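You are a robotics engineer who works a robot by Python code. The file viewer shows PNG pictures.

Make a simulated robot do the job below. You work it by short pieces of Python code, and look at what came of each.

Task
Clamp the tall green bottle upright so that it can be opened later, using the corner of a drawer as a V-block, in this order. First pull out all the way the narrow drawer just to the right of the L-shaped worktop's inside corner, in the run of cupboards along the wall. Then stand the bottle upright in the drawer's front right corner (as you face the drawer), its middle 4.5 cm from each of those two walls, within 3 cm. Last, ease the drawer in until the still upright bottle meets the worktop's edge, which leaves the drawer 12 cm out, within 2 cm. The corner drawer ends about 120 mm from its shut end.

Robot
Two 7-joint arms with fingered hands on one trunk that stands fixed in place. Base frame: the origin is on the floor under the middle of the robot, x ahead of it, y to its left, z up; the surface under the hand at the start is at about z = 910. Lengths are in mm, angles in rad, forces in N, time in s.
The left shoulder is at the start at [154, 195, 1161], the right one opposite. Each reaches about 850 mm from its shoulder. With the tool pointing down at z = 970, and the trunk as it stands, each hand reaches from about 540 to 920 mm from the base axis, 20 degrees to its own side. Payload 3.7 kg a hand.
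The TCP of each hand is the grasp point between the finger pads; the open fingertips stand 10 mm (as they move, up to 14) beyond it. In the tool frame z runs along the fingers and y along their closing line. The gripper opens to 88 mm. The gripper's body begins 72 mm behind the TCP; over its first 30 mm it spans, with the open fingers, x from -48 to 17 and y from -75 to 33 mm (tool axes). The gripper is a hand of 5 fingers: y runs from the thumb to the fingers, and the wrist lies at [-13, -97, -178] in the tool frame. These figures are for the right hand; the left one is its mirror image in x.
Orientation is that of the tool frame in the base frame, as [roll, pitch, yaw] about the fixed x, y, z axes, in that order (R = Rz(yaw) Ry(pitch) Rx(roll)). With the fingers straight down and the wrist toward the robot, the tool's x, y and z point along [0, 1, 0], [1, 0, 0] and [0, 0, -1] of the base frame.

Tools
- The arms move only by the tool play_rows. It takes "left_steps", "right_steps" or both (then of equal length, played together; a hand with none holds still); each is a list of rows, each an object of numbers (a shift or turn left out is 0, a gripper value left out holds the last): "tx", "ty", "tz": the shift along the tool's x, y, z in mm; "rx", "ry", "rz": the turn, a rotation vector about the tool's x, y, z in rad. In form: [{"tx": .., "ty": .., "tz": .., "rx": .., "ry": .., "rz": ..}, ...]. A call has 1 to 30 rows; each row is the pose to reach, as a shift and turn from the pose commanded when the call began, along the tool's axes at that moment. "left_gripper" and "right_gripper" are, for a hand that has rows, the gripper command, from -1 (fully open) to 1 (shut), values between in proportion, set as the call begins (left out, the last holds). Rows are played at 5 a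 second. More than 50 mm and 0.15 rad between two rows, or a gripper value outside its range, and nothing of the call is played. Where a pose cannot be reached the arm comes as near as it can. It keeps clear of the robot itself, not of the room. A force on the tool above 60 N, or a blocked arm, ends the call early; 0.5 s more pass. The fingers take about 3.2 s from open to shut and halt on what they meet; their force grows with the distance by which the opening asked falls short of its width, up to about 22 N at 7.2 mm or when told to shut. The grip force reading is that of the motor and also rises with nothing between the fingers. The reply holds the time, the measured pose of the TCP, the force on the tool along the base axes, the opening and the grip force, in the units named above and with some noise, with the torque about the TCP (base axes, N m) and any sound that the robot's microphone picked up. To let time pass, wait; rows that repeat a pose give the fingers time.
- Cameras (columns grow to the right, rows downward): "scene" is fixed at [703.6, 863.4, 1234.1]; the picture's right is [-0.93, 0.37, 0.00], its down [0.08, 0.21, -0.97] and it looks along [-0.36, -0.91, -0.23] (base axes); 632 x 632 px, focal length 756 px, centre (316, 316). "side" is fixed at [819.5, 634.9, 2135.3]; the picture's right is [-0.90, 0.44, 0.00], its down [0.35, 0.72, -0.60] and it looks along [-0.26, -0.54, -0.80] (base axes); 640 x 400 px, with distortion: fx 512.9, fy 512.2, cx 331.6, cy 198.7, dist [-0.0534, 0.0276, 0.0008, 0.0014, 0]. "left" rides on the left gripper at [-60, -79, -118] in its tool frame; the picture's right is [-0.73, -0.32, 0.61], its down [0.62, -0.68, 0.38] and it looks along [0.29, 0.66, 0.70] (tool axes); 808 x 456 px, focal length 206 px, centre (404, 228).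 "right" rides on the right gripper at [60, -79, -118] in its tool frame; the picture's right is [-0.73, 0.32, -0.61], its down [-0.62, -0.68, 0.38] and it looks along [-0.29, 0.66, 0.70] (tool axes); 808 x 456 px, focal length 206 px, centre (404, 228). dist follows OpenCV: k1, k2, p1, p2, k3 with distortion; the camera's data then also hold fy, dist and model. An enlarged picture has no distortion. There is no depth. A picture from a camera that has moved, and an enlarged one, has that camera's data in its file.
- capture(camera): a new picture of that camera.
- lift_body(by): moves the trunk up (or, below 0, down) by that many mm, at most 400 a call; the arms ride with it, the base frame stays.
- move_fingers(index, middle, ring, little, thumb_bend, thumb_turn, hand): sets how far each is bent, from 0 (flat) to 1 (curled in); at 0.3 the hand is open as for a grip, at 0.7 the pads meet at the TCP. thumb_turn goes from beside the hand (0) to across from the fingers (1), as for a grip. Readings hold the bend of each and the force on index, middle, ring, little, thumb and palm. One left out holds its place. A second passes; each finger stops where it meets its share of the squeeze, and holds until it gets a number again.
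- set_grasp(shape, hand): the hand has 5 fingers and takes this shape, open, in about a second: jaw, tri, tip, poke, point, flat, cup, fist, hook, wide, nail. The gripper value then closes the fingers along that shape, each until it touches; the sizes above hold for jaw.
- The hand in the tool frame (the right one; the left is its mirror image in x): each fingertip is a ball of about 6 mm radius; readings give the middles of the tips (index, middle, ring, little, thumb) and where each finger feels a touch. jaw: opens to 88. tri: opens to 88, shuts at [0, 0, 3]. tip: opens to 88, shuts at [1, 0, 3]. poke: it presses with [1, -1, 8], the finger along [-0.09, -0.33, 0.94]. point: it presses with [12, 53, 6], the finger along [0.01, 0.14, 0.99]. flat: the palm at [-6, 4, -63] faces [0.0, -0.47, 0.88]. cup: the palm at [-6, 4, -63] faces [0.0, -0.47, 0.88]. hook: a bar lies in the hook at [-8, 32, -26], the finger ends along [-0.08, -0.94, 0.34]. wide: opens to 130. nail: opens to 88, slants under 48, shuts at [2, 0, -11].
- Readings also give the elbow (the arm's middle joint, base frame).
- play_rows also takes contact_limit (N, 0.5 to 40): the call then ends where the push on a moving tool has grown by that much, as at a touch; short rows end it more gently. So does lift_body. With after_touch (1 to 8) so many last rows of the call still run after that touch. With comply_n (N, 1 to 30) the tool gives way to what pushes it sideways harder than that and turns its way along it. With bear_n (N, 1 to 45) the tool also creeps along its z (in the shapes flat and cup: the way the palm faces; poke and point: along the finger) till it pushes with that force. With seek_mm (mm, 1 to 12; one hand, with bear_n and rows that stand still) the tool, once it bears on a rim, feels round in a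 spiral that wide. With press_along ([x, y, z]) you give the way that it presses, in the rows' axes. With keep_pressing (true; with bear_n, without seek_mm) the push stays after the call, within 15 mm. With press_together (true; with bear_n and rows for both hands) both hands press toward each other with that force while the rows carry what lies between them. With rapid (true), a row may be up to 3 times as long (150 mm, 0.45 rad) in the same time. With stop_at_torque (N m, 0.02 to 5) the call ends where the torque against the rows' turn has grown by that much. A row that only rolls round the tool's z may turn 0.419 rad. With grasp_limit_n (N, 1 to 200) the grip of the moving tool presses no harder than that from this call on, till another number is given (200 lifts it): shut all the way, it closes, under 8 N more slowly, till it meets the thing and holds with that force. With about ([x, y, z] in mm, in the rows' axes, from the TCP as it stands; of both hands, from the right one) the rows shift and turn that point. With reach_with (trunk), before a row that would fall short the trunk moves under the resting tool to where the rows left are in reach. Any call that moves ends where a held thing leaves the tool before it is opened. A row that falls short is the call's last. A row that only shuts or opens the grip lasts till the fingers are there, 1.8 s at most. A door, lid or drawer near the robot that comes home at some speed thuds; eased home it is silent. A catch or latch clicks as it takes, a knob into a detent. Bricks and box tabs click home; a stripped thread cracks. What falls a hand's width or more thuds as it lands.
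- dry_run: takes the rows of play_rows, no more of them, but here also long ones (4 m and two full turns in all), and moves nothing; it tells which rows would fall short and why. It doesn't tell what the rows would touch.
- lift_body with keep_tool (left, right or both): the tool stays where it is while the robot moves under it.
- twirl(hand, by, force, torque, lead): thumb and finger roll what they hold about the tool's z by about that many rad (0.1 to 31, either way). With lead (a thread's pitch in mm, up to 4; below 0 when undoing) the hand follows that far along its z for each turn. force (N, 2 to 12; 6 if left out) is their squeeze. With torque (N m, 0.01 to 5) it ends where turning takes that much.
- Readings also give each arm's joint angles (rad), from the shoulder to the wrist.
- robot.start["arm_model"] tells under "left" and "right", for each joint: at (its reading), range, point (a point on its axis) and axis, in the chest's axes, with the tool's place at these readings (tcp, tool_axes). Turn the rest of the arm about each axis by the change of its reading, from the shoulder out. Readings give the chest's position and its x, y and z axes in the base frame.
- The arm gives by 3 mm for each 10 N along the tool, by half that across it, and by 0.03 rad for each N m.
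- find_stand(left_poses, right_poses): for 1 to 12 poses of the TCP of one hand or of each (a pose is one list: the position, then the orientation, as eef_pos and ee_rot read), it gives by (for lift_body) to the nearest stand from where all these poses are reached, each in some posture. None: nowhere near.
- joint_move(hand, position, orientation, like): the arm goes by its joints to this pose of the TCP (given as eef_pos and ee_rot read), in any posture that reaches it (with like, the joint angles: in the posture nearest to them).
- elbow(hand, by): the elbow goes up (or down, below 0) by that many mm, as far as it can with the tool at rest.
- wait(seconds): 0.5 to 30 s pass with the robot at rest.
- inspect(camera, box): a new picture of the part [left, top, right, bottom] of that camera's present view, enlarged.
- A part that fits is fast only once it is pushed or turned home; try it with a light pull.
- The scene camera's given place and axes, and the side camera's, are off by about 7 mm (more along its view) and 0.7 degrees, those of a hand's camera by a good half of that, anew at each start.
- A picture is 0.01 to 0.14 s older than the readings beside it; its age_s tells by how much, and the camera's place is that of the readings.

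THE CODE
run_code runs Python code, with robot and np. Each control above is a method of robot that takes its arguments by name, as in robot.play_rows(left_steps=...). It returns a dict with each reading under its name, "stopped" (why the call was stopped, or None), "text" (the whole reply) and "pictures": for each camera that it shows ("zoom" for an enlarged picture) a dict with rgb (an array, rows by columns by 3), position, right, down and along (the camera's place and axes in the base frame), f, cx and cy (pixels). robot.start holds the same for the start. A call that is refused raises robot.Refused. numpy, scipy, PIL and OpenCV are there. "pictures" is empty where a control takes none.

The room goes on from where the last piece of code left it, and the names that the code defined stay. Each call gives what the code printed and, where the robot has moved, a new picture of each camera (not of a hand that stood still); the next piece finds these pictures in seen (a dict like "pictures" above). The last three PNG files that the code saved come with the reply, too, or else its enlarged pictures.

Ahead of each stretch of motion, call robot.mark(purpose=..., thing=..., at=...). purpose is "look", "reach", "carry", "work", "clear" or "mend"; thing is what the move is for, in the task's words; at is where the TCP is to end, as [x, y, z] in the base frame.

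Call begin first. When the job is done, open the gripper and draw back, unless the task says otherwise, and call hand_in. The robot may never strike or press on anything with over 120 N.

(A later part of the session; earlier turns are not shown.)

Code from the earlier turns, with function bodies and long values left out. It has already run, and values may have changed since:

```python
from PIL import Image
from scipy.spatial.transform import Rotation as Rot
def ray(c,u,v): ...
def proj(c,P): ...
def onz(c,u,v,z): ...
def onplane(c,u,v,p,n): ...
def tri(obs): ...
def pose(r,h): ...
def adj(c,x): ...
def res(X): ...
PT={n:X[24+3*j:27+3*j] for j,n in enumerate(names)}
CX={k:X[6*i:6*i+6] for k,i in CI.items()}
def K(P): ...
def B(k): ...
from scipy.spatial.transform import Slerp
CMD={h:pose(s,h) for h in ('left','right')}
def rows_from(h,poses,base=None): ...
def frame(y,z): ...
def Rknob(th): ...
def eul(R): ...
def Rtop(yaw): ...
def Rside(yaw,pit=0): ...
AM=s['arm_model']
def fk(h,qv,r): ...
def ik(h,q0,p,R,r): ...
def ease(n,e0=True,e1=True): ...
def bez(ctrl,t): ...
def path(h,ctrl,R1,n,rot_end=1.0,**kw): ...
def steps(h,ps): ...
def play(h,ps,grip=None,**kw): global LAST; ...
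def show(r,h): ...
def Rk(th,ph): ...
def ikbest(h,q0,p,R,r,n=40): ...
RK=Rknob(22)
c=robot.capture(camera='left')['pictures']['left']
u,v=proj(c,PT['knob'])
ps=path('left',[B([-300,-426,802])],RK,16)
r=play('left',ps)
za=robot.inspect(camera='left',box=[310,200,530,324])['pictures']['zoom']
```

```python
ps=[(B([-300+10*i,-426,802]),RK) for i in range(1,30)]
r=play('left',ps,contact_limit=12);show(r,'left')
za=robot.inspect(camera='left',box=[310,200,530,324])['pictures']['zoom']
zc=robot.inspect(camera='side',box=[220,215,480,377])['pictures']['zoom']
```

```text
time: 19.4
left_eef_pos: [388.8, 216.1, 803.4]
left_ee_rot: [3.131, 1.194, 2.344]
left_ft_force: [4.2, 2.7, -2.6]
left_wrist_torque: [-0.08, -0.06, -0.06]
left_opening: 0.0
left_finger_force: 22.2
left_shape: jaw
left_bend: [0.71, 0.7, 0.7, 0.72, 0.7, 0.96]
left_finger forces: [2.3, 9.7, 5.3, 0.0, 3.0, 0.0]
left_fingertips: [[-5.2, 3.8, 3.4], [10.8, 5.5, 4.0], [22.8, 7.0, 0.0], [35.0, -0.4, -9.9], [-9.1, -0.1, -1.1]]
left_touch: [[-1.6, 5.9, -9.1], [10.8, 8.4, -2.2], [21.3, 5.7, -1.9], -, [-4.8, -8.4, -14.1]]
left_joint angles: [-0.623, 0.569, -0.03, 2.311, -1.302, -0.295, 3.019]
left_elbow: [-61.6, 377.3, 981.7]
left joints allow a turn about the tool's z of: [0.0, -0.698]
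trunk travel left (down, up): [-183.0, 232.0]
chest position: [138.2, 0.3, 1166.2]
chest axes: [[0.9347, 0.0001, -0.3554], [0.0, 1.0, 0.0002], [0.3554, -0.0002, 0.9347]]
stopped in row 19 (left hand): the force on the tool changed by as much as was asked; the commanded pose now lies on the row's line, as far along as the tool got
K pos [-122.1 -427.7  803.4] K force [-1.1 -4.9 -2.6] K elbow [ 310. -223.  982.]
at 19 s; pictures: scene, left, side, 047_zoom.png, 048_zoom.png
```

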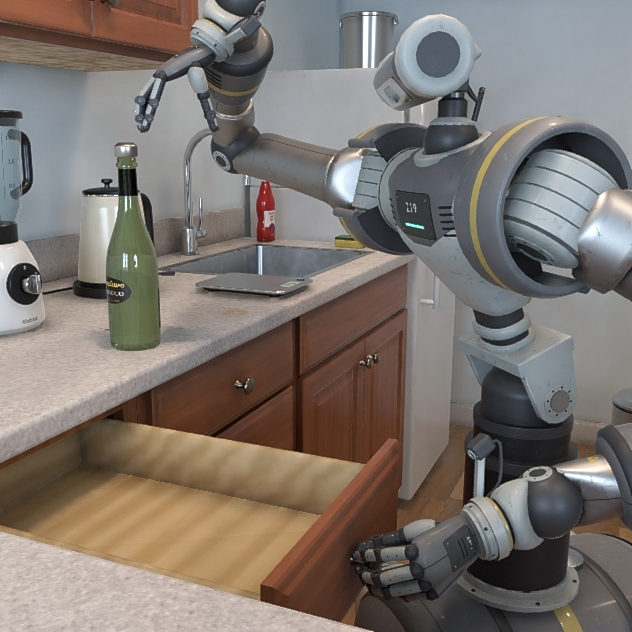

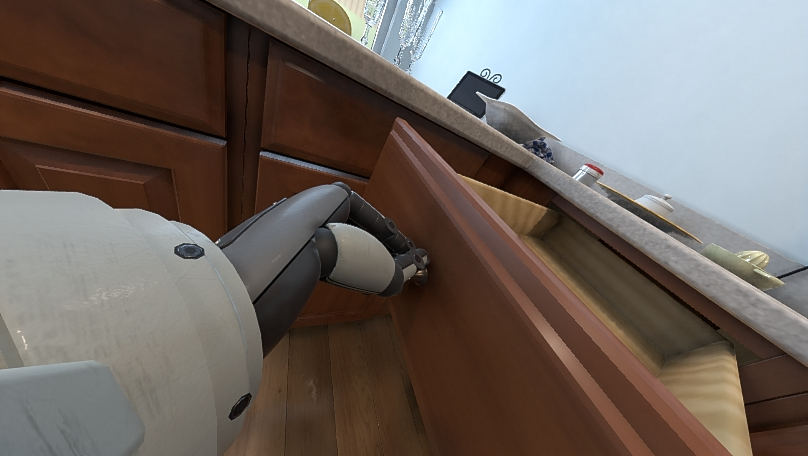

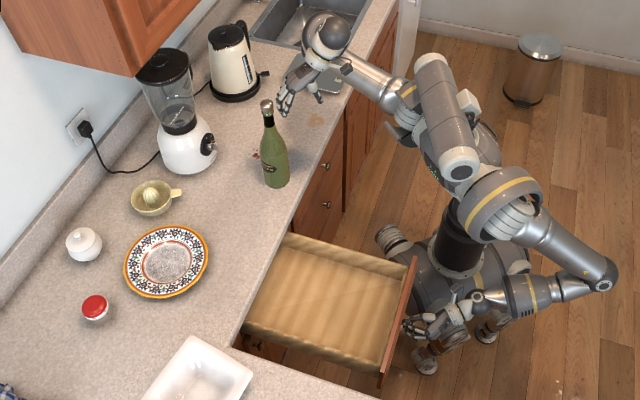

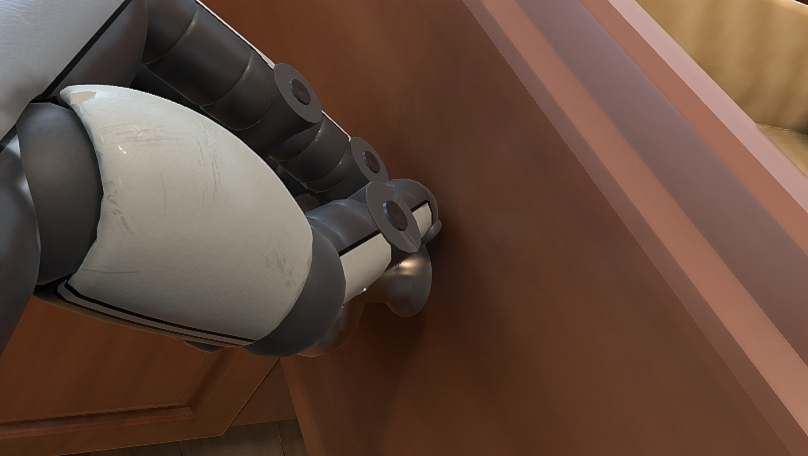

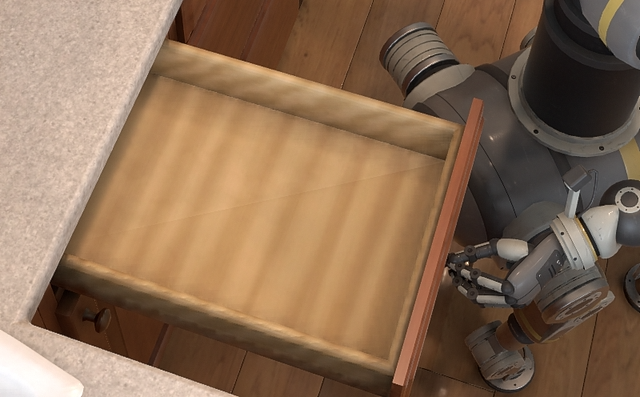

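```python
zs1=robot.inspect(camera='scene',box=[240,420,420,600])['pictures']['zoom']
zs2=robot.inspect(camera='scene',box=[20,380,200,560])['pictures']['zoom']
zd1=robot.inspect(camera='side',box=[340,240,447,307])['pictures']['zoom']
zdall=zc
Lopen=seen['left']
```

```text
at 19 s; pictures: 050_zoom.png, 051_zoom.png, 052_zoom.png
```

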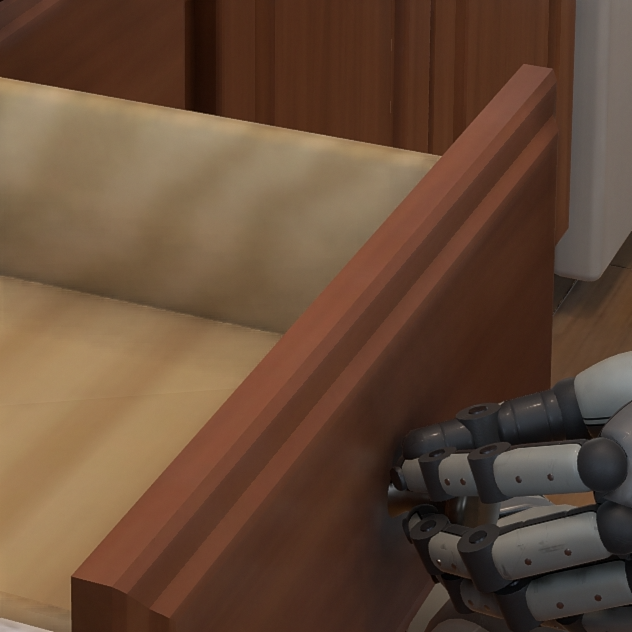

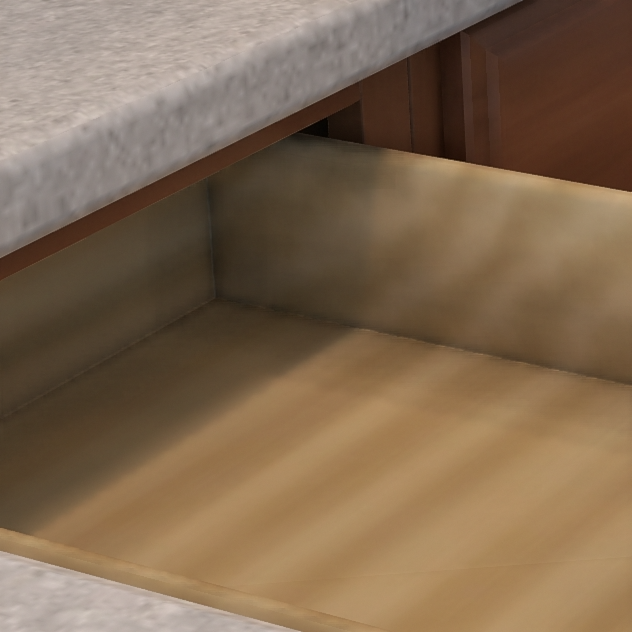

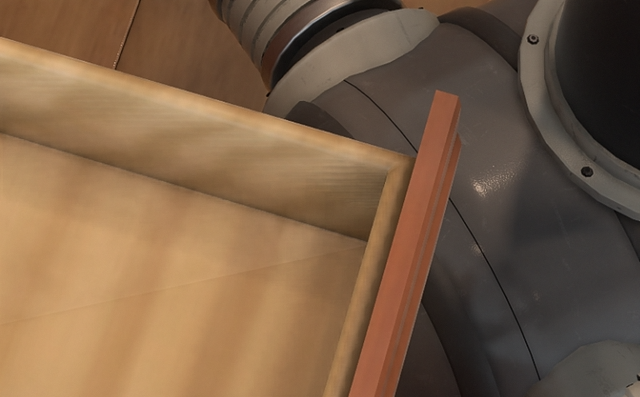

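```python
rc2=robot.capture(camera='right')['pictures']['right']
zr1=robot.inspect(camera='right',box=[0,130,320,310])['pictures']['zoom']
Image.fromarray(rc2['rgb']).save('r.png');Image.fromarray(zr1['rgb']).save('r1.png')
```

```text
at 19 s; pictures: r.png, r1.png
```

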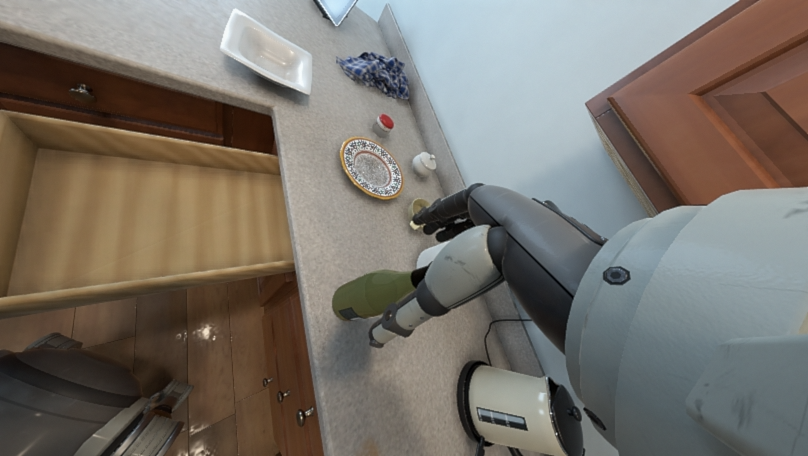

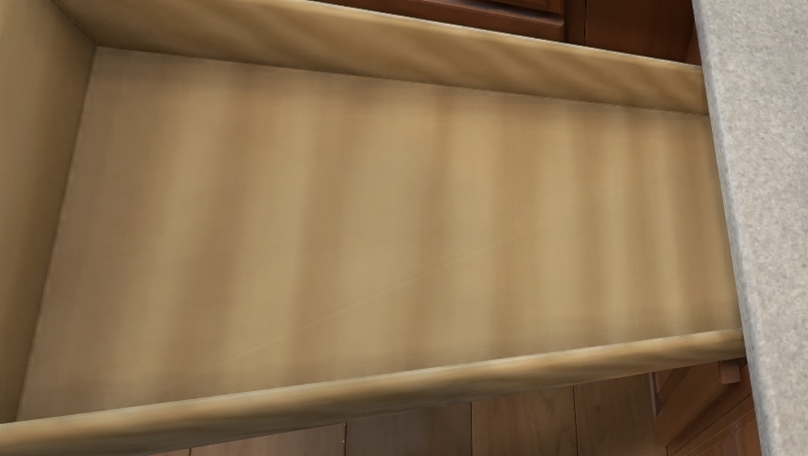

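```python
cs1=adj(zs1,CX['sc']);cs2=adj(zs2,CX['sc']);cd1=adj(zd1,CX['sd']);cda=adj(zdall,CX['sd']);cr1=adj(zr1,CX['rc'])
def T(o):P,e=tri(o);return K(P).round(1),e
print('panel top right back',T([(cs1,524,64),(cd1,436,90)]))
print('panel top left back',T([(cs1,72,576),(cda,392,383)]))
for z in (750,755,760,765,770):
    print(z,'floor line R: scene',K(onz(cs1,0,275,z)).round(0),K(onz(cs1,282,334,z)).round(0),K(onz(cs2,215,298,z)).round(0),'side',K(onz(cd1,0,132,z)).round(0),K(onz(cd1,366,241,z)).round(0),'| right cam FL',K(onz(cr1,96,46,z)).round(0),K(onz(cr1,17,420,z)).round(0),K(onz(cr1,708,115,z)).round(0))
for z in (830,835,840,845):
    print(z,'top outer R: scene',K(onz(cs1,0,77,z)).round(0),K(onz(cs1,440,156,z)).round(0),'side',K(onz(cd1,0,37,z)).round(0),K(onz(cd1,414,157,z)).round(0),'inner corner',K(onz(cd1,388,172,z)).round(0),K(onz(cd1,325,396,z)).round(0),'right cam inner',K(onz(cr1,17,422,z)).round(0),K(onz(cr1,738,328,z)).round(0))
```

```text
panel top right back (array([-154.5, -249.7,  866.9]), [0.4, 0.4])
panel top left back (array([-154.2, -602.3,  868.1]), [0.3, 0.3])
750 floor line R: scene [-362. -265.  750.] [-242. -265.  750.] [-637. -265.  750.] side [-367. -276.  750.] [-169. -276.  750.] | right cam FL [-160. -577.  750.] [-161. -304.  750.] [-553. -577.  750.]
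755 floor line R: scene [-358. -274.  755.] [-238. -274.  755.] [-630. -274.  755.] side [-366. -279.  755.] [-169. -279.  755.] | right cam FL [-162. -574.  755.] [-163. -303.  755.] [-552. -573.  755.]
760 floor line R: scene [-353. -283.  760.] [-235. -283.  760.] [-622. -282.  760.] side [-365. -282.  760.] [-169. -282.  760.] | right cam FL [-164. -570.  760.] [-165. -302.  760.] [-551. -570.  760.]
765 floor line R: scene [-348. -292.  765.] [-231. -291.  765.] [-614. -291.  765.] side [-364. -284.  765.] [-169. -284.  765.] | right cam FL [-166. -567.  765.] [-167. -301.  765.] [-549. -566.  765.]
770 floor line R: scene [-343. -300.  770.] [-227. -300.  770.] [-606. -300.  770.] side [-363. -287.  770.] [-169. -287.  770.] | right cam FL [-168. -563.  770.] [-169. -299.  770.] [-548. -563.  770.]
830 top outer R: scene [-365. -258.  830.] [-183. -259.  830.] side [-370. -268.  830.] [-156. -267.  830.] inner corner [-166. -280.  830.] [-165. -404.  830.] right cam inner [-193. -283.  830.] [-532. -283.  830.]
835 top outer R: scene [-359. -269.  835.] [-179. -269.  835.] side [-369. -271.  835.] [-156. -270.  835.] inner corner [-166. -282.  835.] [-165. -406.  835.] right cam inner [-195. -282.  835.] [-531. -281.  835.]
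840 top outer R: scene [-353. -279.  840.] [-176. -280.  840.] side [-368. -274.  840.] [-156. -273.  840.] inner corner [-166. -285.  840.] [-165. -409.  840.] right cam inner [-197. -280.  840.] [-530. -280.  840.]
845 top outer R: scene [-347. -290.  845.] [-172. -290.  845.] side [-367. -277.  845.] [-156. -276.  845.] inner corner [-166. -288.  845.] [-165. -411.  845.] right cam inner [-199. -279.  845.] [-529. -279.  845.]
at 19 s; pictures: none, as the robot has not moved
```

```python
CMD['left']=(B([-122.1,-426,802]),RK)
ps=[(B([a,-426,802]),RK) for a in (-120,-118,-118,-118)]
r=play('left',ps);show(r,'left')
zs1b=robot.inspect(camera='scene',box=[240,420,420,600])['pictures']['zoom']
```

```text
time: 20.7
left_eef_pos: [388.8, 216.6, 803.8]
left_ee_rot: [3.124, 1.199, 2.336]
left_ft_force: [10.3, -1.0, -0.7]
left_mean force: [9.89, -1.96, -0.54]
left_wrist_torque: [-0.06, -0.11, -0.18]
left_opening: 0.0
left_finger_force: 21.8
left_shape: jaw
left_bend: [0.7, 0.69, 0.69, 0.72, 0.74, 0.96]
left_finger forces: [3.6, 11.4, 5.2, 0.1, 2.5, 0.0]
left_fingertips: [[-5.6, 3.1, 4.0], [10.1, 6.4, 3.9], [22.8, 7.0, 0.0], [35.0, -0.4, -9.9], [-11.1, 1.1, -0.3]]
left_touch: [[-2.0, 4.4, -9.0], [12.6, 8.9, -2.7], [21.3, 5.6, -0.8], -, [-4.2, -7.4, -14.3]]
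left_joint angles: [-0.625, 0.52, -0.003, 2.3, -1.299, -0.239, 2.998]
left_elbow: [-68.2, 358.2, 977.7]
left joints allow a turn about the tool's z of: [0.0, -0.698]
trunk travel left (down, up): [-183.0, 232.0]
chest position: [135.8, -0.3, 1168.6]
chest axes: [[0.9366, 0.0, -0.3504], [0.0, 1.0, 0.0001], [0.3504, -0.0001, 0.9366]]
K pos [-121.8 -428.1  803.8] K force [-8.  -6.6 -0.7] K elbow [ 302. -205.  978.]
at 21 s; pictures: scene, side, 056_zoom.png
```

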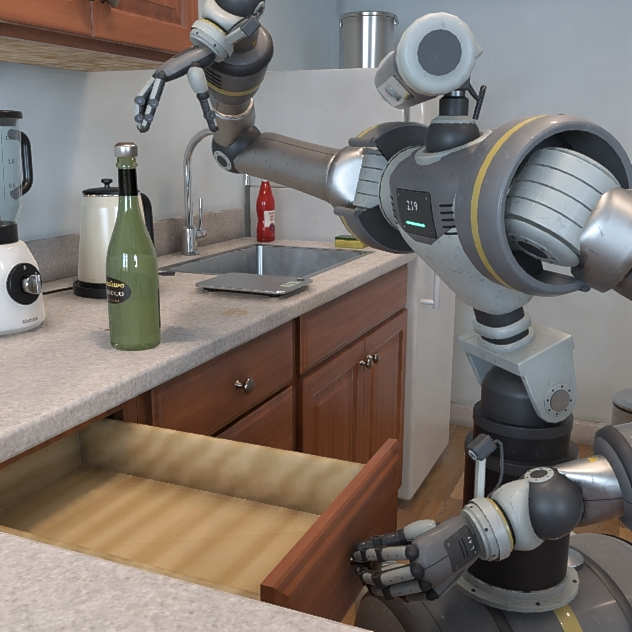

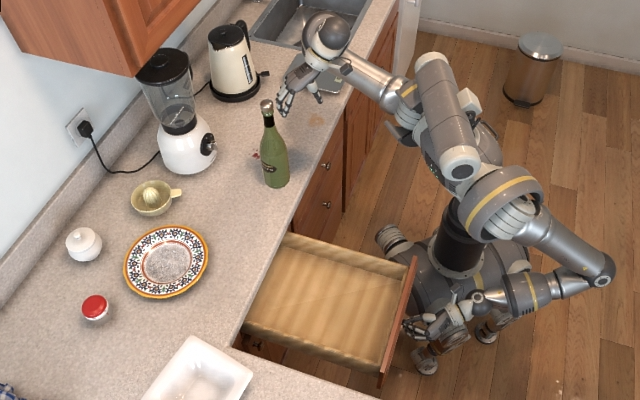

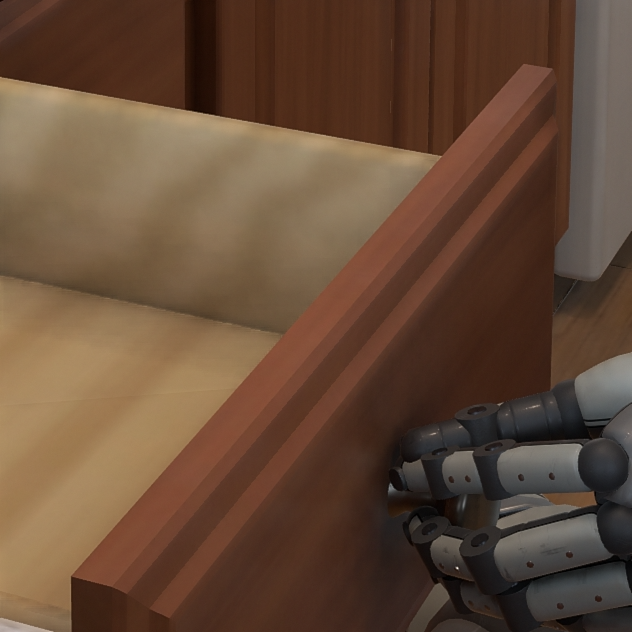

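```python
rgR=np.array(AM['right']['range'])
neck=np.array([537.7,-327.0,1186.0]);goal=B([-211,-326,1036]);print(goal)
def interp(a,b,n):
    sl=Slerp([0,1],Rot.from_matrix([a[1],b[1]]));return [(a[0]+(b[0]-a[0])*t,sl(t).as_matrix()) for t in np.linspace(0,1,n+1)[1:]]
for y0,y1 in [(0,70),(0,80),(0,90),(20,80),(40,80),(40,90),(60,80),(80,80),(-20,75)]:
    W=[CMD['right'],(neck+[0,0,70],Rtop(y0)),(neck,Rtop(y0)),(neck+[0,0,25],Rtop(y0)),(B([-400,-280,1205]),Rtop(.4*y0+.6*y1)),(B([-230,-345,1150]),Rtop(y1)),(goal,Rtop(y1))]
    ps=sum([interp(a,b,4) for a,b in zip(W,W[1:])],[])
    print(y0,y1,robot.dry_run(right_steps=rows_from('right',ps))['text'].split('\n')[0])
    qv=r['right_joint angles']
    for i,(p,R_) in enumerate(ps):
        qv,e,pts=ik('right',qv,p,R_,r)
        if i in (3,7,15,23):print('    ',qv.round(2),round(e,3),pts[3].round(0),pts[5].round(0))
```

```text
[ 379.716   81.317 1036.   ]
0 70 every row is in reach
     [ 2.08  1.16 -0.81  1.9  -1.66  1.91 -2.49] 0.0 [ 302. -492. 1204.] [ 441. -340. 1434.]
     [ 1.9   1.31 -0.84  2.07 -1.68  1.71 -2.45] 0.0 [ 263. -511. 1179.] [ 441. -340. 1364.]
     [ 2.02  0.77 -0.85  2.2  -1.48  1.68 -2.42] 0.0 [ 406. -411. 1204.] [ 417. -159. 1383.]
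     [ 1.77  0.36 -1.23  2.44 -1.92  1.42 -2.32] 0.0 [ 474. -285. 1122.] [ 358.  -14. 1214.]
0 80 every row is in reach
     [ 2.08  1.16 -0.81  1.9  -1.66  1.91 -2.49] 0.0 [ 302. -492. 1204.] [ 441. -340. 1434.]
     [ 1.9   1.31 -0.84  2.07 -1.68  1.71 -2.45] 0.0 [ 263. -511. 1179.] [ 441. -340. 1364.]
     [ 2.    0.78 -0.83  2.18 -1.44  1.65 -2.53] 0.0 [ 405. -413. 1199.] [ 425. -165. 1383.]
     [ 1.73  0.37 -1.2   2.4  -1.83  1.37 -2.56] 0.0 [ 471. -291. 1110.] [ 375.  -16. 1214.]
0 90 every row is in reach
     [ 2.08  1.16 -0.81  1.9  -1.66  1.91 -2.49] 0.0 [ 302. -492. 1204.] [ 441. -340. 1434.]
     [ 1.9   1.31 -0.84  2.07 -1.68  1.71 -2.45] 0.0 [ 263. -511. 1179.] [ 441. -340. 1364.]
     [ 1.98  0.78 -0.82  2.15 -1.39  1.62 -2.65] 0.0 [ 405. -414. 1195.] [ 434. -171. 1383.]
     [ 1.7   0.38 -1.17  2.35 -1.73  1.34 -2.79] 0.0 [ 468. -292. 1100.] [ 392.  -16. 1214.]
20 80 every row is in reach
     [ 2.02  1.18 -0.75  1.82 -1.5   1.82 -2.83] 0.0 [ 297. -495. 1196.] [ 451. -372. 1434.]
     [ 1.83  1.33 -0.77  1.99 -1.5   1.6  -2.83] 0.0 [ 254. -514. 1173.] [ 451. -372. 1364.]
     [ 1.97  0.78 -0.82  2.14 -1.38  1.62 -2.69] 0.0 [ 405. -414. 1194.] [ 437. -172. 1383.]
     [ 1.75  0.38 -1.21  2.4  -1.83  1.35 -2.55] 0.0 [ 471. -292. 1114.] [ 375.  -16. 1214.]
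40 80 right hand would fall short: row 4, 5, 6, 7, 8, 9, 10, 11, 12, 13 (row 4: joint 6, 7 at its end (1 is at the shoulder); short by 13.0 mm and 0.087 rad; another posture of the arm reaches the last pose; with reach_with the robot looks for a place from which the rows are in reach)
     [ 1.77  0.99 -0.35  1.71 -1.49  2.01 -3.  ] 0.13 [ 348. -468. 1160.] [ 472. -399. 1434.]
     [ 1.43  0.98 -0.11  1.87 -1.57  1.98 -3.  ] 0.156 [ 334. -470. 1097.] [ 472. -399. 1364.]
     [ 1.72  0.52 -0.45  2.11 -1.47  1.94 -2.77] 0.0 [ 450. -348. 1126.] [ 450. -178. 1383.]
     [ 1.45  0.23 -0.97  2.4  -1.93  1.68 -2.65] 0.0 [ 455. -247. 1025.] [ 375.  -16. 1214.]
40 90 right hand would fall short: row 4, 5, 6, 7, 8, 9, 10, 11, 12, 13 (row 4: joint 6, 7 at its end (1 is at the shoulder); short by 13.0 mm and 0.087 rad; another posture of the arm reaches the last pose; with reach_with the robot looks for a place from which the rows are in reach)
     [ 1.77  0.99 -0.35  1.71 -1.49  2.01 -3.  ] 0.13 [ 348. -468. 1160.] [ 472. -399. 1434.]
     [ 1.43  0.98 -0.11  1.87 -1.57  1.98 -3.  ] 0.156 [ 334. -470. 1097.] [ 472. -399. 1364.]
     [ 1.7   0.5  -0.44  2.08 -1.43  1.94 -2.87] 0.0 [ 451. -345. 1122.] [ 460. -180. 1383.]
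     [ 1.41  0.22 -0.92  2.35 -1.84  1.67 -2.86] 0.0 [ 451. -244. 1015.] [ 392.  -16. 1214.]
60 80 right hand would fall short: row 3, 4, 5, 6, 7, 8, 9, 10, 11, 12, 13, 14, 15 (row 3: joint 7 at its end (1 is at the shoulder); short by 10.0 mm and 0.105 rad; another posture of the arm reaches the last pose; with reach_with the robot looks for a place from which the rows are in reach)
     [ 1.8   0.91 -0.33  1.56 -1.36  2.01 -3.  ] 0.438 [ 367. -453. 1162.] [ 505. -420. 1436.]
     [ 1.48  0.9  -0.12  1.72 -1.44  2.01 -3.  ] 0.459 [ 356. -455. 1098.] [ 505. -419. 1366.]
     [ 1.7   0.49 -0.43  2.07 -1.42  1.95 -2.9 ] 0.001 [ 452. -341. 1119.] [ 463. -181. 1383.]
     [ 1.45  0.23 -0.96  2.4  -1.93  1.68 -2.66] 0.0 [ 455. -246. 1024.] [ 375.  -16. 1214.]
80 80 right hand would fall short: row 3, 4, 5, 6, 7, 8, 9, 10, 11, 12, 13, 14, 15, 16 (row 3: joint 6, 7 at its end (1 is at the shoulder); short by 23.0 mm and 0.279 rad; another posture of the arm reaches the last pose; with reach_with the robot looks for a place from which the rows are in reach)
     [ 1.87  0.8  -0.35  1.32 -1.24  2.01 -3.  ] 0.771 [ 394. -428. 1176.] [ 554. -435. 1440.]
     [ 1.59  0.82 -0.18  1.51 -1.3   2.01 -3.  ] 0.776 [ 383. -434. 1111.] [ 553. -432. 1369.]
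     [ 1.66  0.42 -0.37  2.02 -1.39  2.01 -3.  ] 0.007 [ 459. -322. 1108.] [ 476. -183. 1383.]
     [ 1.41  0.2  -0.93  2.4  -1.95  1.73 -2.67] 0.0 [ 450. -237. 1012.] [ 375.  -16. 1214.]
-20 75 every row is in reach
     [ 2.24  1.14 -1.02  1.94 -1.76  2.01 -2.15] 0.001 [ 304. -487. 1226.] [ 442. -306. 1434.]
     [ 2.1   1.26 -1.06  2.11 -1.79  1.86 -2.08] 0.0 [ 276. -505. 1197.] [ 442. -306. 1364.]
     [ 2.13  0.81 -0.97  2.21 -1.47  1.63 -2.33] 0.0 [ 394. -419. 1227.] [ 411. -153. 1383.]
     [ 1.83  0.39 -1.28  2.42 -1.86  1.31 -2.41] 0.0 [ 472. -296. 1139.] [ 367.  -16. 1214.]
at 21 s; pictures: scene, side
```

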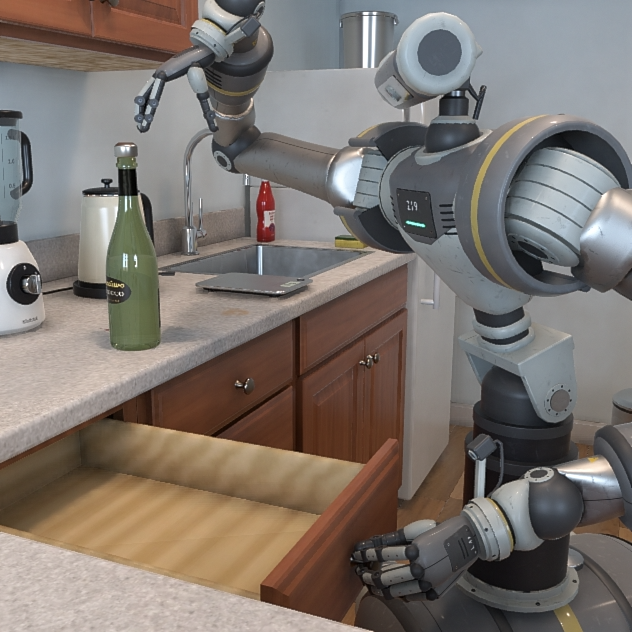

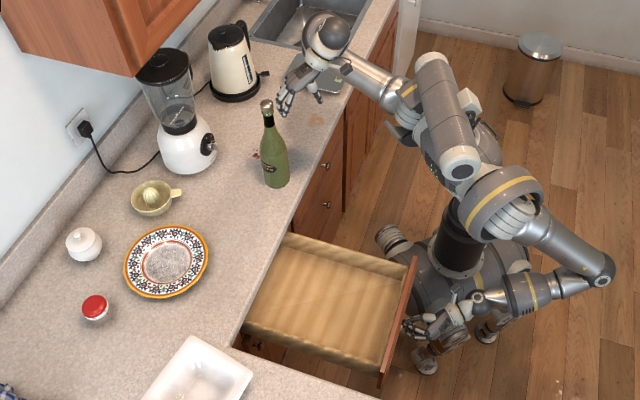

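```python
robot.mark(purpose='reach',thing='neck of the tall green bottle',at=neck.tolist())
r=robot.set_grasp(shape='tri',hand='right');print(r['right_fingertips'],r['right_bend'])
RG=Rtop(10)
ps=path('right',[neck+[-15,20,76],neck+[0,0,58]],RG,6)
print(steps('right',ps))
r=play('right',ps,grip=-0.45);show(r,'right')
za=robot.inspect(camera='right',box=[300,170,500,283])['pictures']['zoom']
zb=robot.inspect(camera='scene',box=[70,80,190,200])['pictures']['zoom']
zc=robot.inspect(camera='side',box=[215,60,322,127])['pictures']['zoom']
p,R=pose(r,'right')
for t in r['right_fingertips']:
    P=p+R@np.array(t);print(P.round(1),proj(za,P).round(0),proj(adj(zb,CX['sc']),P).round(0),proj(adj(zc,CX['sd']),P).round(0))
for z in (1226,1208,1190,1149):
    P=[537.7,-327,z];print(z,proj(za,P).round(0),proj(adj(zb,CX['sc']),P).round(0),proj(adj(zc,CX['sd']),P).round(0))
```

```text
[[7.1, 48.6, 2.0], [-7.5, 49.9, 2.9], [-19.9, -5.9, -42.2], [-30.9, -8.6, -46.1], [0.1, -49.9, 1.2]] [0.31, 0.3, 0.92, 0.92, 0.3, 0.97]
(np.float64(24.890265212296967), 0.03723446273387398)
time: 23.3
right_eef_pos: [538.6, -326.2, 1242.6]
right_ee_rot: [3.141, 0.0, 1.743]
right_ft_force: [-0.2, 0.1, -0.1]
right_wrist_torque: [-0.03, -0.03, 0.01]
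right_opening: 63.6
right_finger_force: 0.1
right_shape: tri
right_bend: [0.41, 0.41, 0.95, 0.96, 0.41, 0.99]
right_finger forces: [0.1, 0.1, 0.0, 0.1, 0.0, 0.0]
right_fingertips: [[7.8, 37.3, 2.7], [-6.2, 36.8, 3.6], [-21.5, -6.2, -45.8], [-31.2, -7.2, -51.0], [-0.3, -38.8, 3.3]]
right_joint angles: [2.126, 1.234, -0.927, 1.899, -1.548, 1.768, -2.651]
right_elbow: [277.8, -503.9, 1207.1]
right joints allow a turn about the tool's z of: [1.222, -0.349]
trunk travel left (down, up): [-183.0, 232.0]
chest position: [135.8, -0.1, 1168.7]
chest axes: [[0.9367, 0.0, -0.3501], [0.0, 1.0, -0.0001], [0.3501, 0.0001, 0.9367]]
K pos [-611.5 -150.2 1242.6] K force [ 0.2  0.1 -0.1] K elbow [-553.  160. 1207.]
[ 574.  -312.1 1239.9] [423. 238.] [165. 285.] [240. 276.]
[ 575.9 -326.  1239. ] [467. 281.] [152. 289.] [225. 259.]
[ 536.1 -348.4 1288.4] [673. 439.] [276. 113.] [279. 112.]
[ 536.8 -358.2 1293.6] [744. 474.] [268.  96.] [268.  89.]
[ 500.4 -333.1 1239.3] [301. 607.] [419. 290.] [380. 196.]
1226 [348. 425.] [293. 337.] [309. 253.]
1208 [302. 444.] [297. 401.] [314. 283.]
1190 [261. 460.] [300. 465.] [318. 313.]
1149 [187. 491.] [307. 609.] [327. 378.]
at 23 s; pictures: scene, right, side, 070_zoom.png, 071_zoom.png, 072_zoom.png
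```

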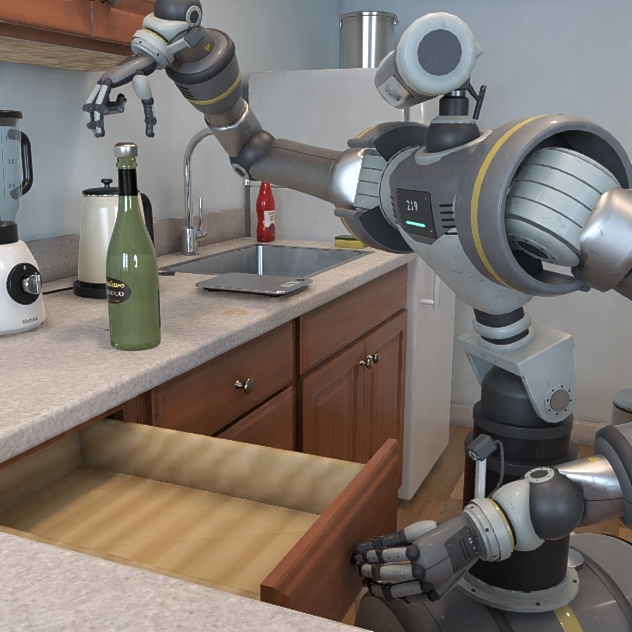

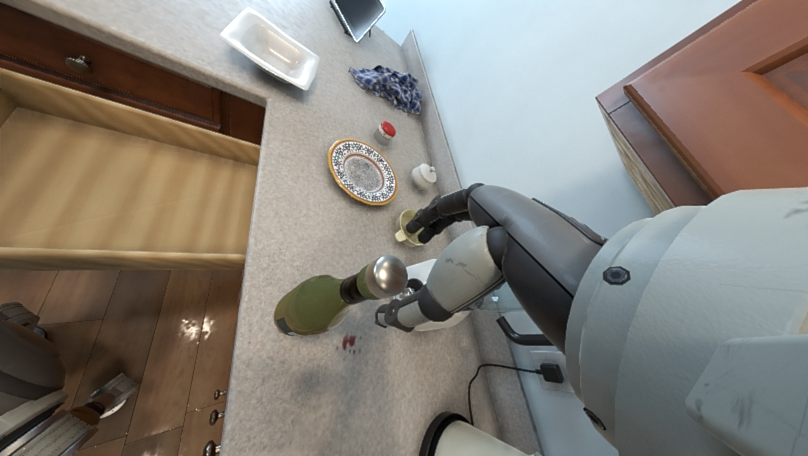

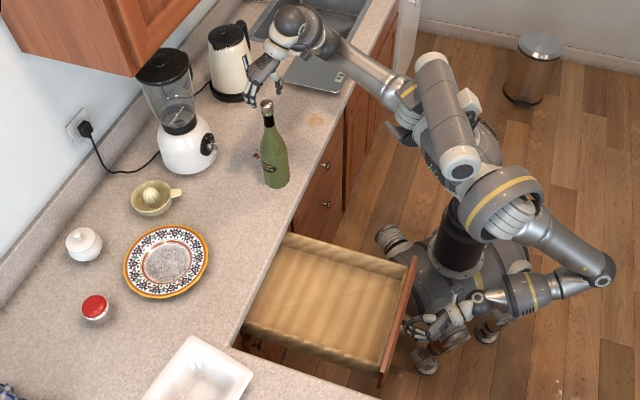

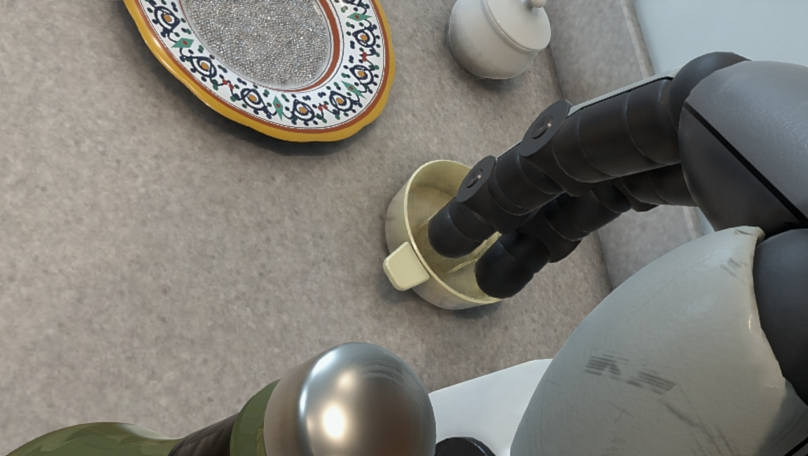

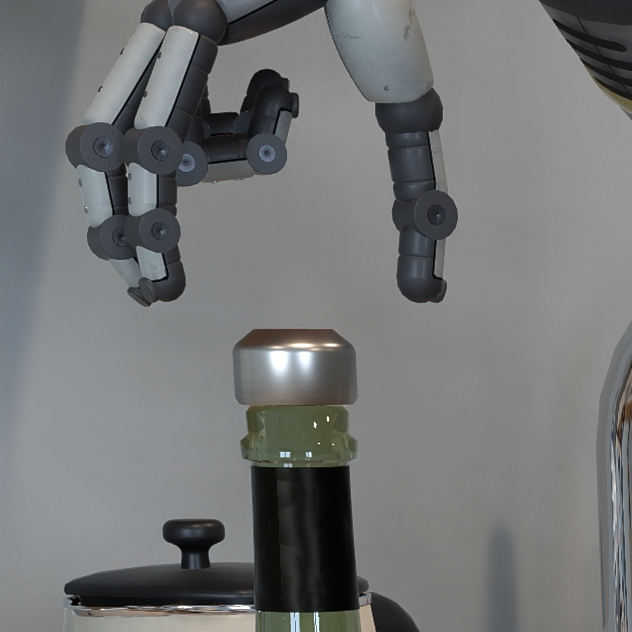

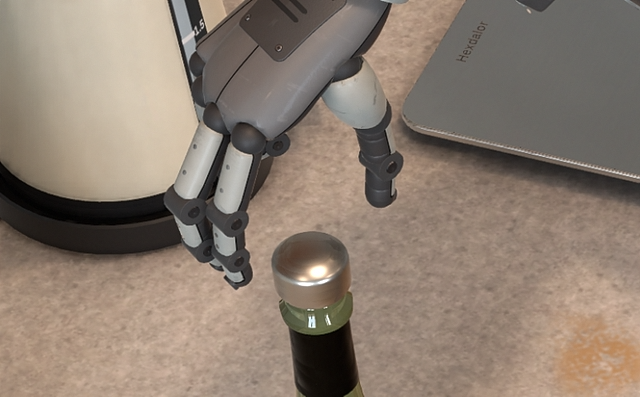

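```python
TILT=Rot.from_rotvec([0,np.radians(12),0]).as_matrix()
def Rb(y):return Rtop(y)@TILT
print('tool x',Rb(10)[:,0])
neck=np.array([537.5,-327.3,1187.0])
ps=path('right',[neck],Rb(10),6,rot_end=.75)
chk=ps+[(neck+[0,0,25],Rb(10)),(B([-400,-280,1205]),Rb(55)),(B([-230,-345,1150]),Rb(80)),(goal,Rb(80))]
t=robot.dry_run(right_steps=rows_from('right',chk))['text'].split('\n')[0];print(t)
if Rb(10)[2,0]>0 and t.startswith('every'):
    r=play('right',ps);print(r['stopped'],r['right_eef_pos'],r['right_ft_force'],r['right_finger forces'])
    if not r['stopped'] and np.linalg.norm(r['right_ft_force'])<3:
        r=play('right',[CMD['right']]*2,grip=1);show(r,'right')
za=robot.inspect(camera='right',box=[310,205,510,318])['pictures']['zoom']
zb=robot.inspect(camera='scene',box=[70,100,190,220])['pictures']['zoom']
zc=robot.inspect(camera='side',box=[215,75,322,142])['pictures']['zoom']
```

```text
tool x [-0.17   0.963  0.208]
every row is in reach
None [537.4, -327.9, 1188.0] [0.1, -0.3, 0.0] [0.1, 0.0, 0.1, 0.0, 0.0, 0.0]
time: 28.3
right_eef_pos: [537.6, -328.0, 1187.0]
right_ee_rot: [3.139, -0.209, 1.742]
right_ft_force: [1.4, -0.1, 0.9]
right_mean force: [0.35, -0.05, 0.2]
right_wrist_torque: [0.01, -0.03, 0.02]
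right_opening: 16.4
right_finger_force: 22.2
right_shape: tri
right_bend: [0.62, 0.61, 0.99, 1.0, 0.6, 1.0]
right_finger forces: [11.5, 12.2, 0.0, 0.0, 21.1, 0.1]
right_fingertips: [[7.1, 14.0, 4.0], [-5.4, 16.5, 2.6], [-21.2, -5.8, -50.8], [-29.2, -5.9, -56.2], [0.8, -17.4, 2.8]]
right_touch: [[6.3, 10.9, 3.9], [-4.6, 13.4, 3.0], -, -, [0.3, -14.4, 3.2]]
right_joint angles: [1.934, 1.408, -0.927, 1.962, -1.415, 1.496, -2.635]
right_elbow: [232.8, -519.3, 1180.1]
right joints allow a turn about the tool's z of: [2.094, -0.175]
trunk travel left (down, up): [-183.0, 232.0]
chest position: [135.9, 0.0, 1168.7]
chest axes: [[0.9367, -0.0001, -0.3502], [0.0, 1.0, -0.0001], [0.3502, 0.0001, 0.9367]]
K pos [-612.1 -148.2 1187. ] K force [-1.1 -0.9  0.9] K elbow [-532.  203. 1180.]
at 28 s; pictures: scene, right, side, 077_zoom.png, 078_zoom.png, 079_zoom.png
```

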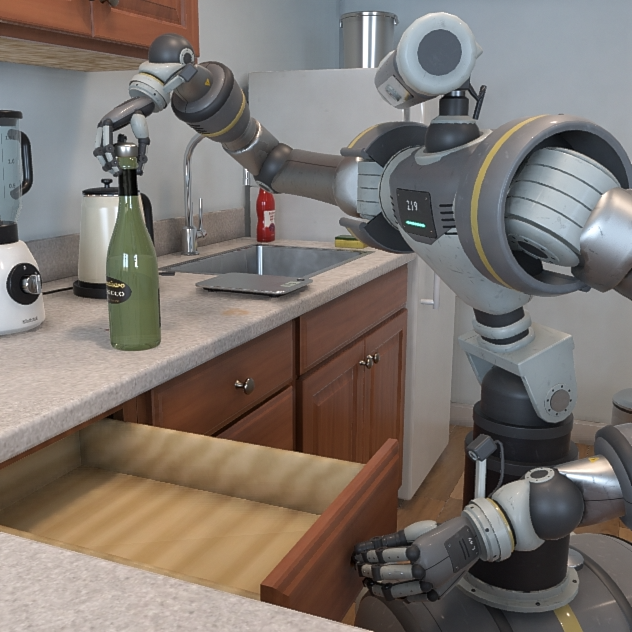

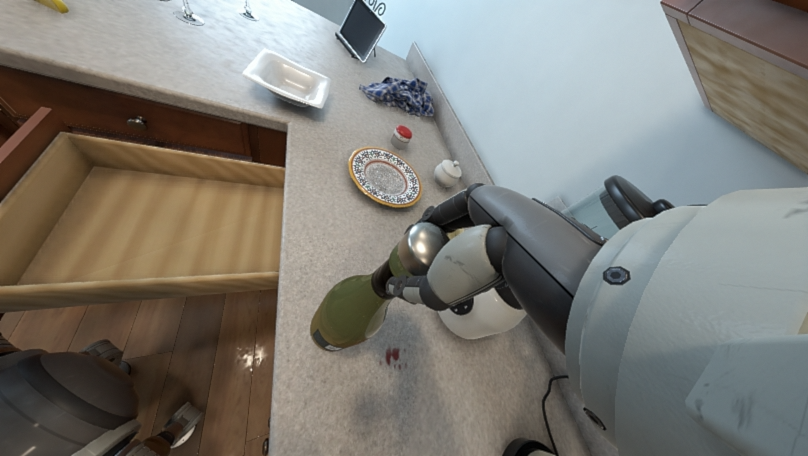

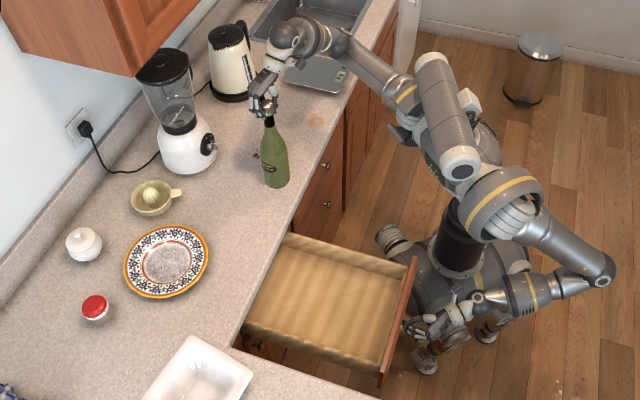

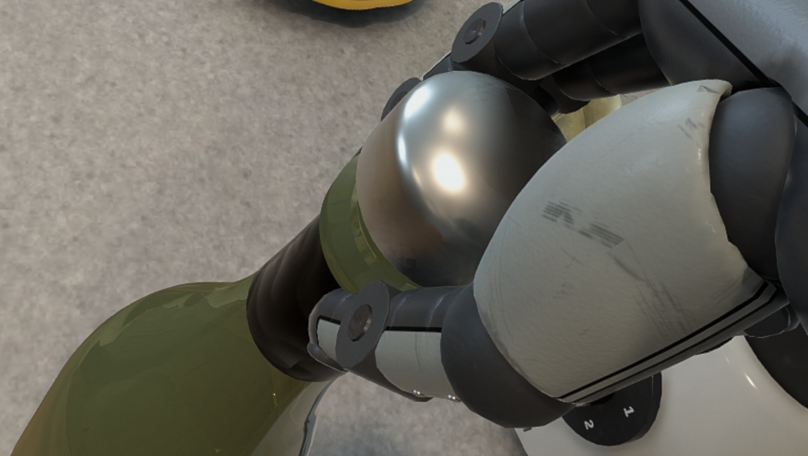

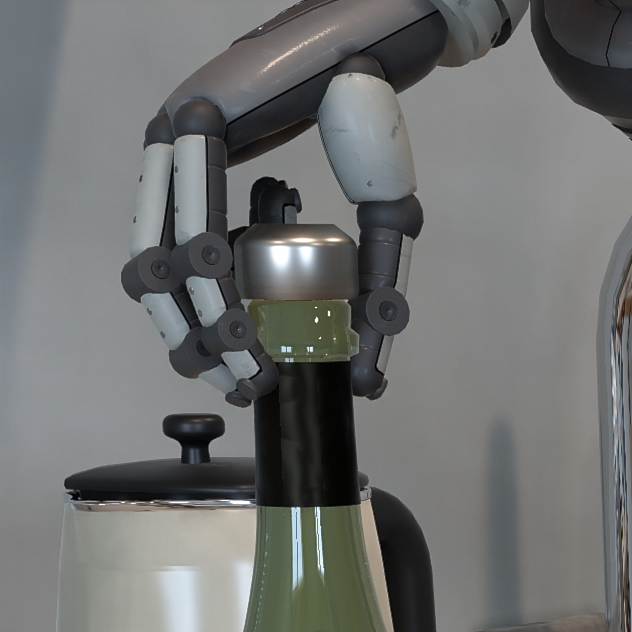

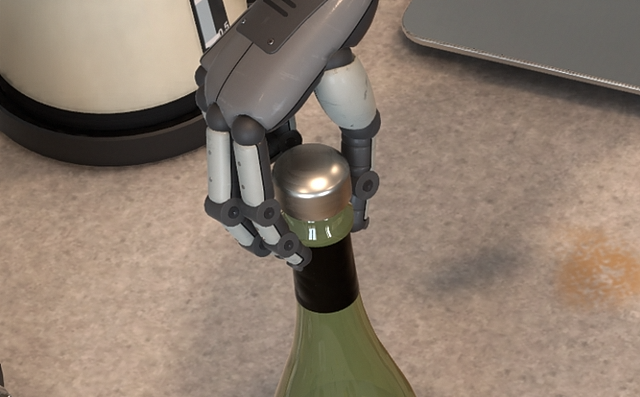

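```python
robot.mark(purpose='carry',thing="tall green bottle to the drawer's front right corner",at=goal.tolist())
ps=path('right',[neck+[0,0,28]],Rb(10),5)
r=play('right',ps);show(r,'right')
za=robot.inspect(camera='right',box=[310,205,510,318])['pictures']['zoom']
zb=robot.inspect(camera='scene',box=[10,110,260,360])['pictures']['zoom']
zc=robot.inspect(camera='side',box=[170,70,370,195])['pictures']['zoom']
```

```text
time: 30.5
right_eef_pos: [536.7, -328.4, 1217.0]
right_ee_rot: [3.14, -0.21, 1.741]
right_ft_force: [0.4, 0.4, -12.0]
right_wrist_torque: [-0.01, -0.01, 0.05]
right_opening: 15.8
right_finger_force: 22.1
right_shape: tri
right_bend: [0.62, 0.62, 1.0, 1.0, 0.59, 1.0]
right_finger forces: [8.9, 9.6, 0.0, 0.0, 17.9, 0.1]
right_fingertips: [[7.1, 14.0, 4.0], [-9.7, 13.3, 2.9], [-21.0, -3.9, -54.6], [-30.9, -5.5, -59.0], [1.4, -17.4, 3.1]]
right_touch: [[5.9, 11.9, 3.1], [-8.5, 11.3, 3.9], -, -, [0.2, -14.2, 2.4]]
right_joint angles: [1.99, 1.347, -0.89, 1.908, -1.41, 1.593, -2.621]
right_elbow: [245.8, -513.0, 1186.6]
right joints allow a turn about the tool's z of: [1.571, -0.349]
trunk travel left (down, up): [-183.0, 232.0]
chest position: [136.0, -1.4, 1168.4]
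chest axes: [[0.9364, 0.0002, -0.3508], [0.0, 1.0, 0.0004], [0.3508, -0.0004, 0.9364]]
K pos [-611.7 -147.3 1217. ] K force [  0.   -0.6 -12. ] K elbow [-537.  189. 1187.]
at 30 s; pictures: scene, right, side, 082_zoom.png, 083_zoom.png, 084_zoom.png
```

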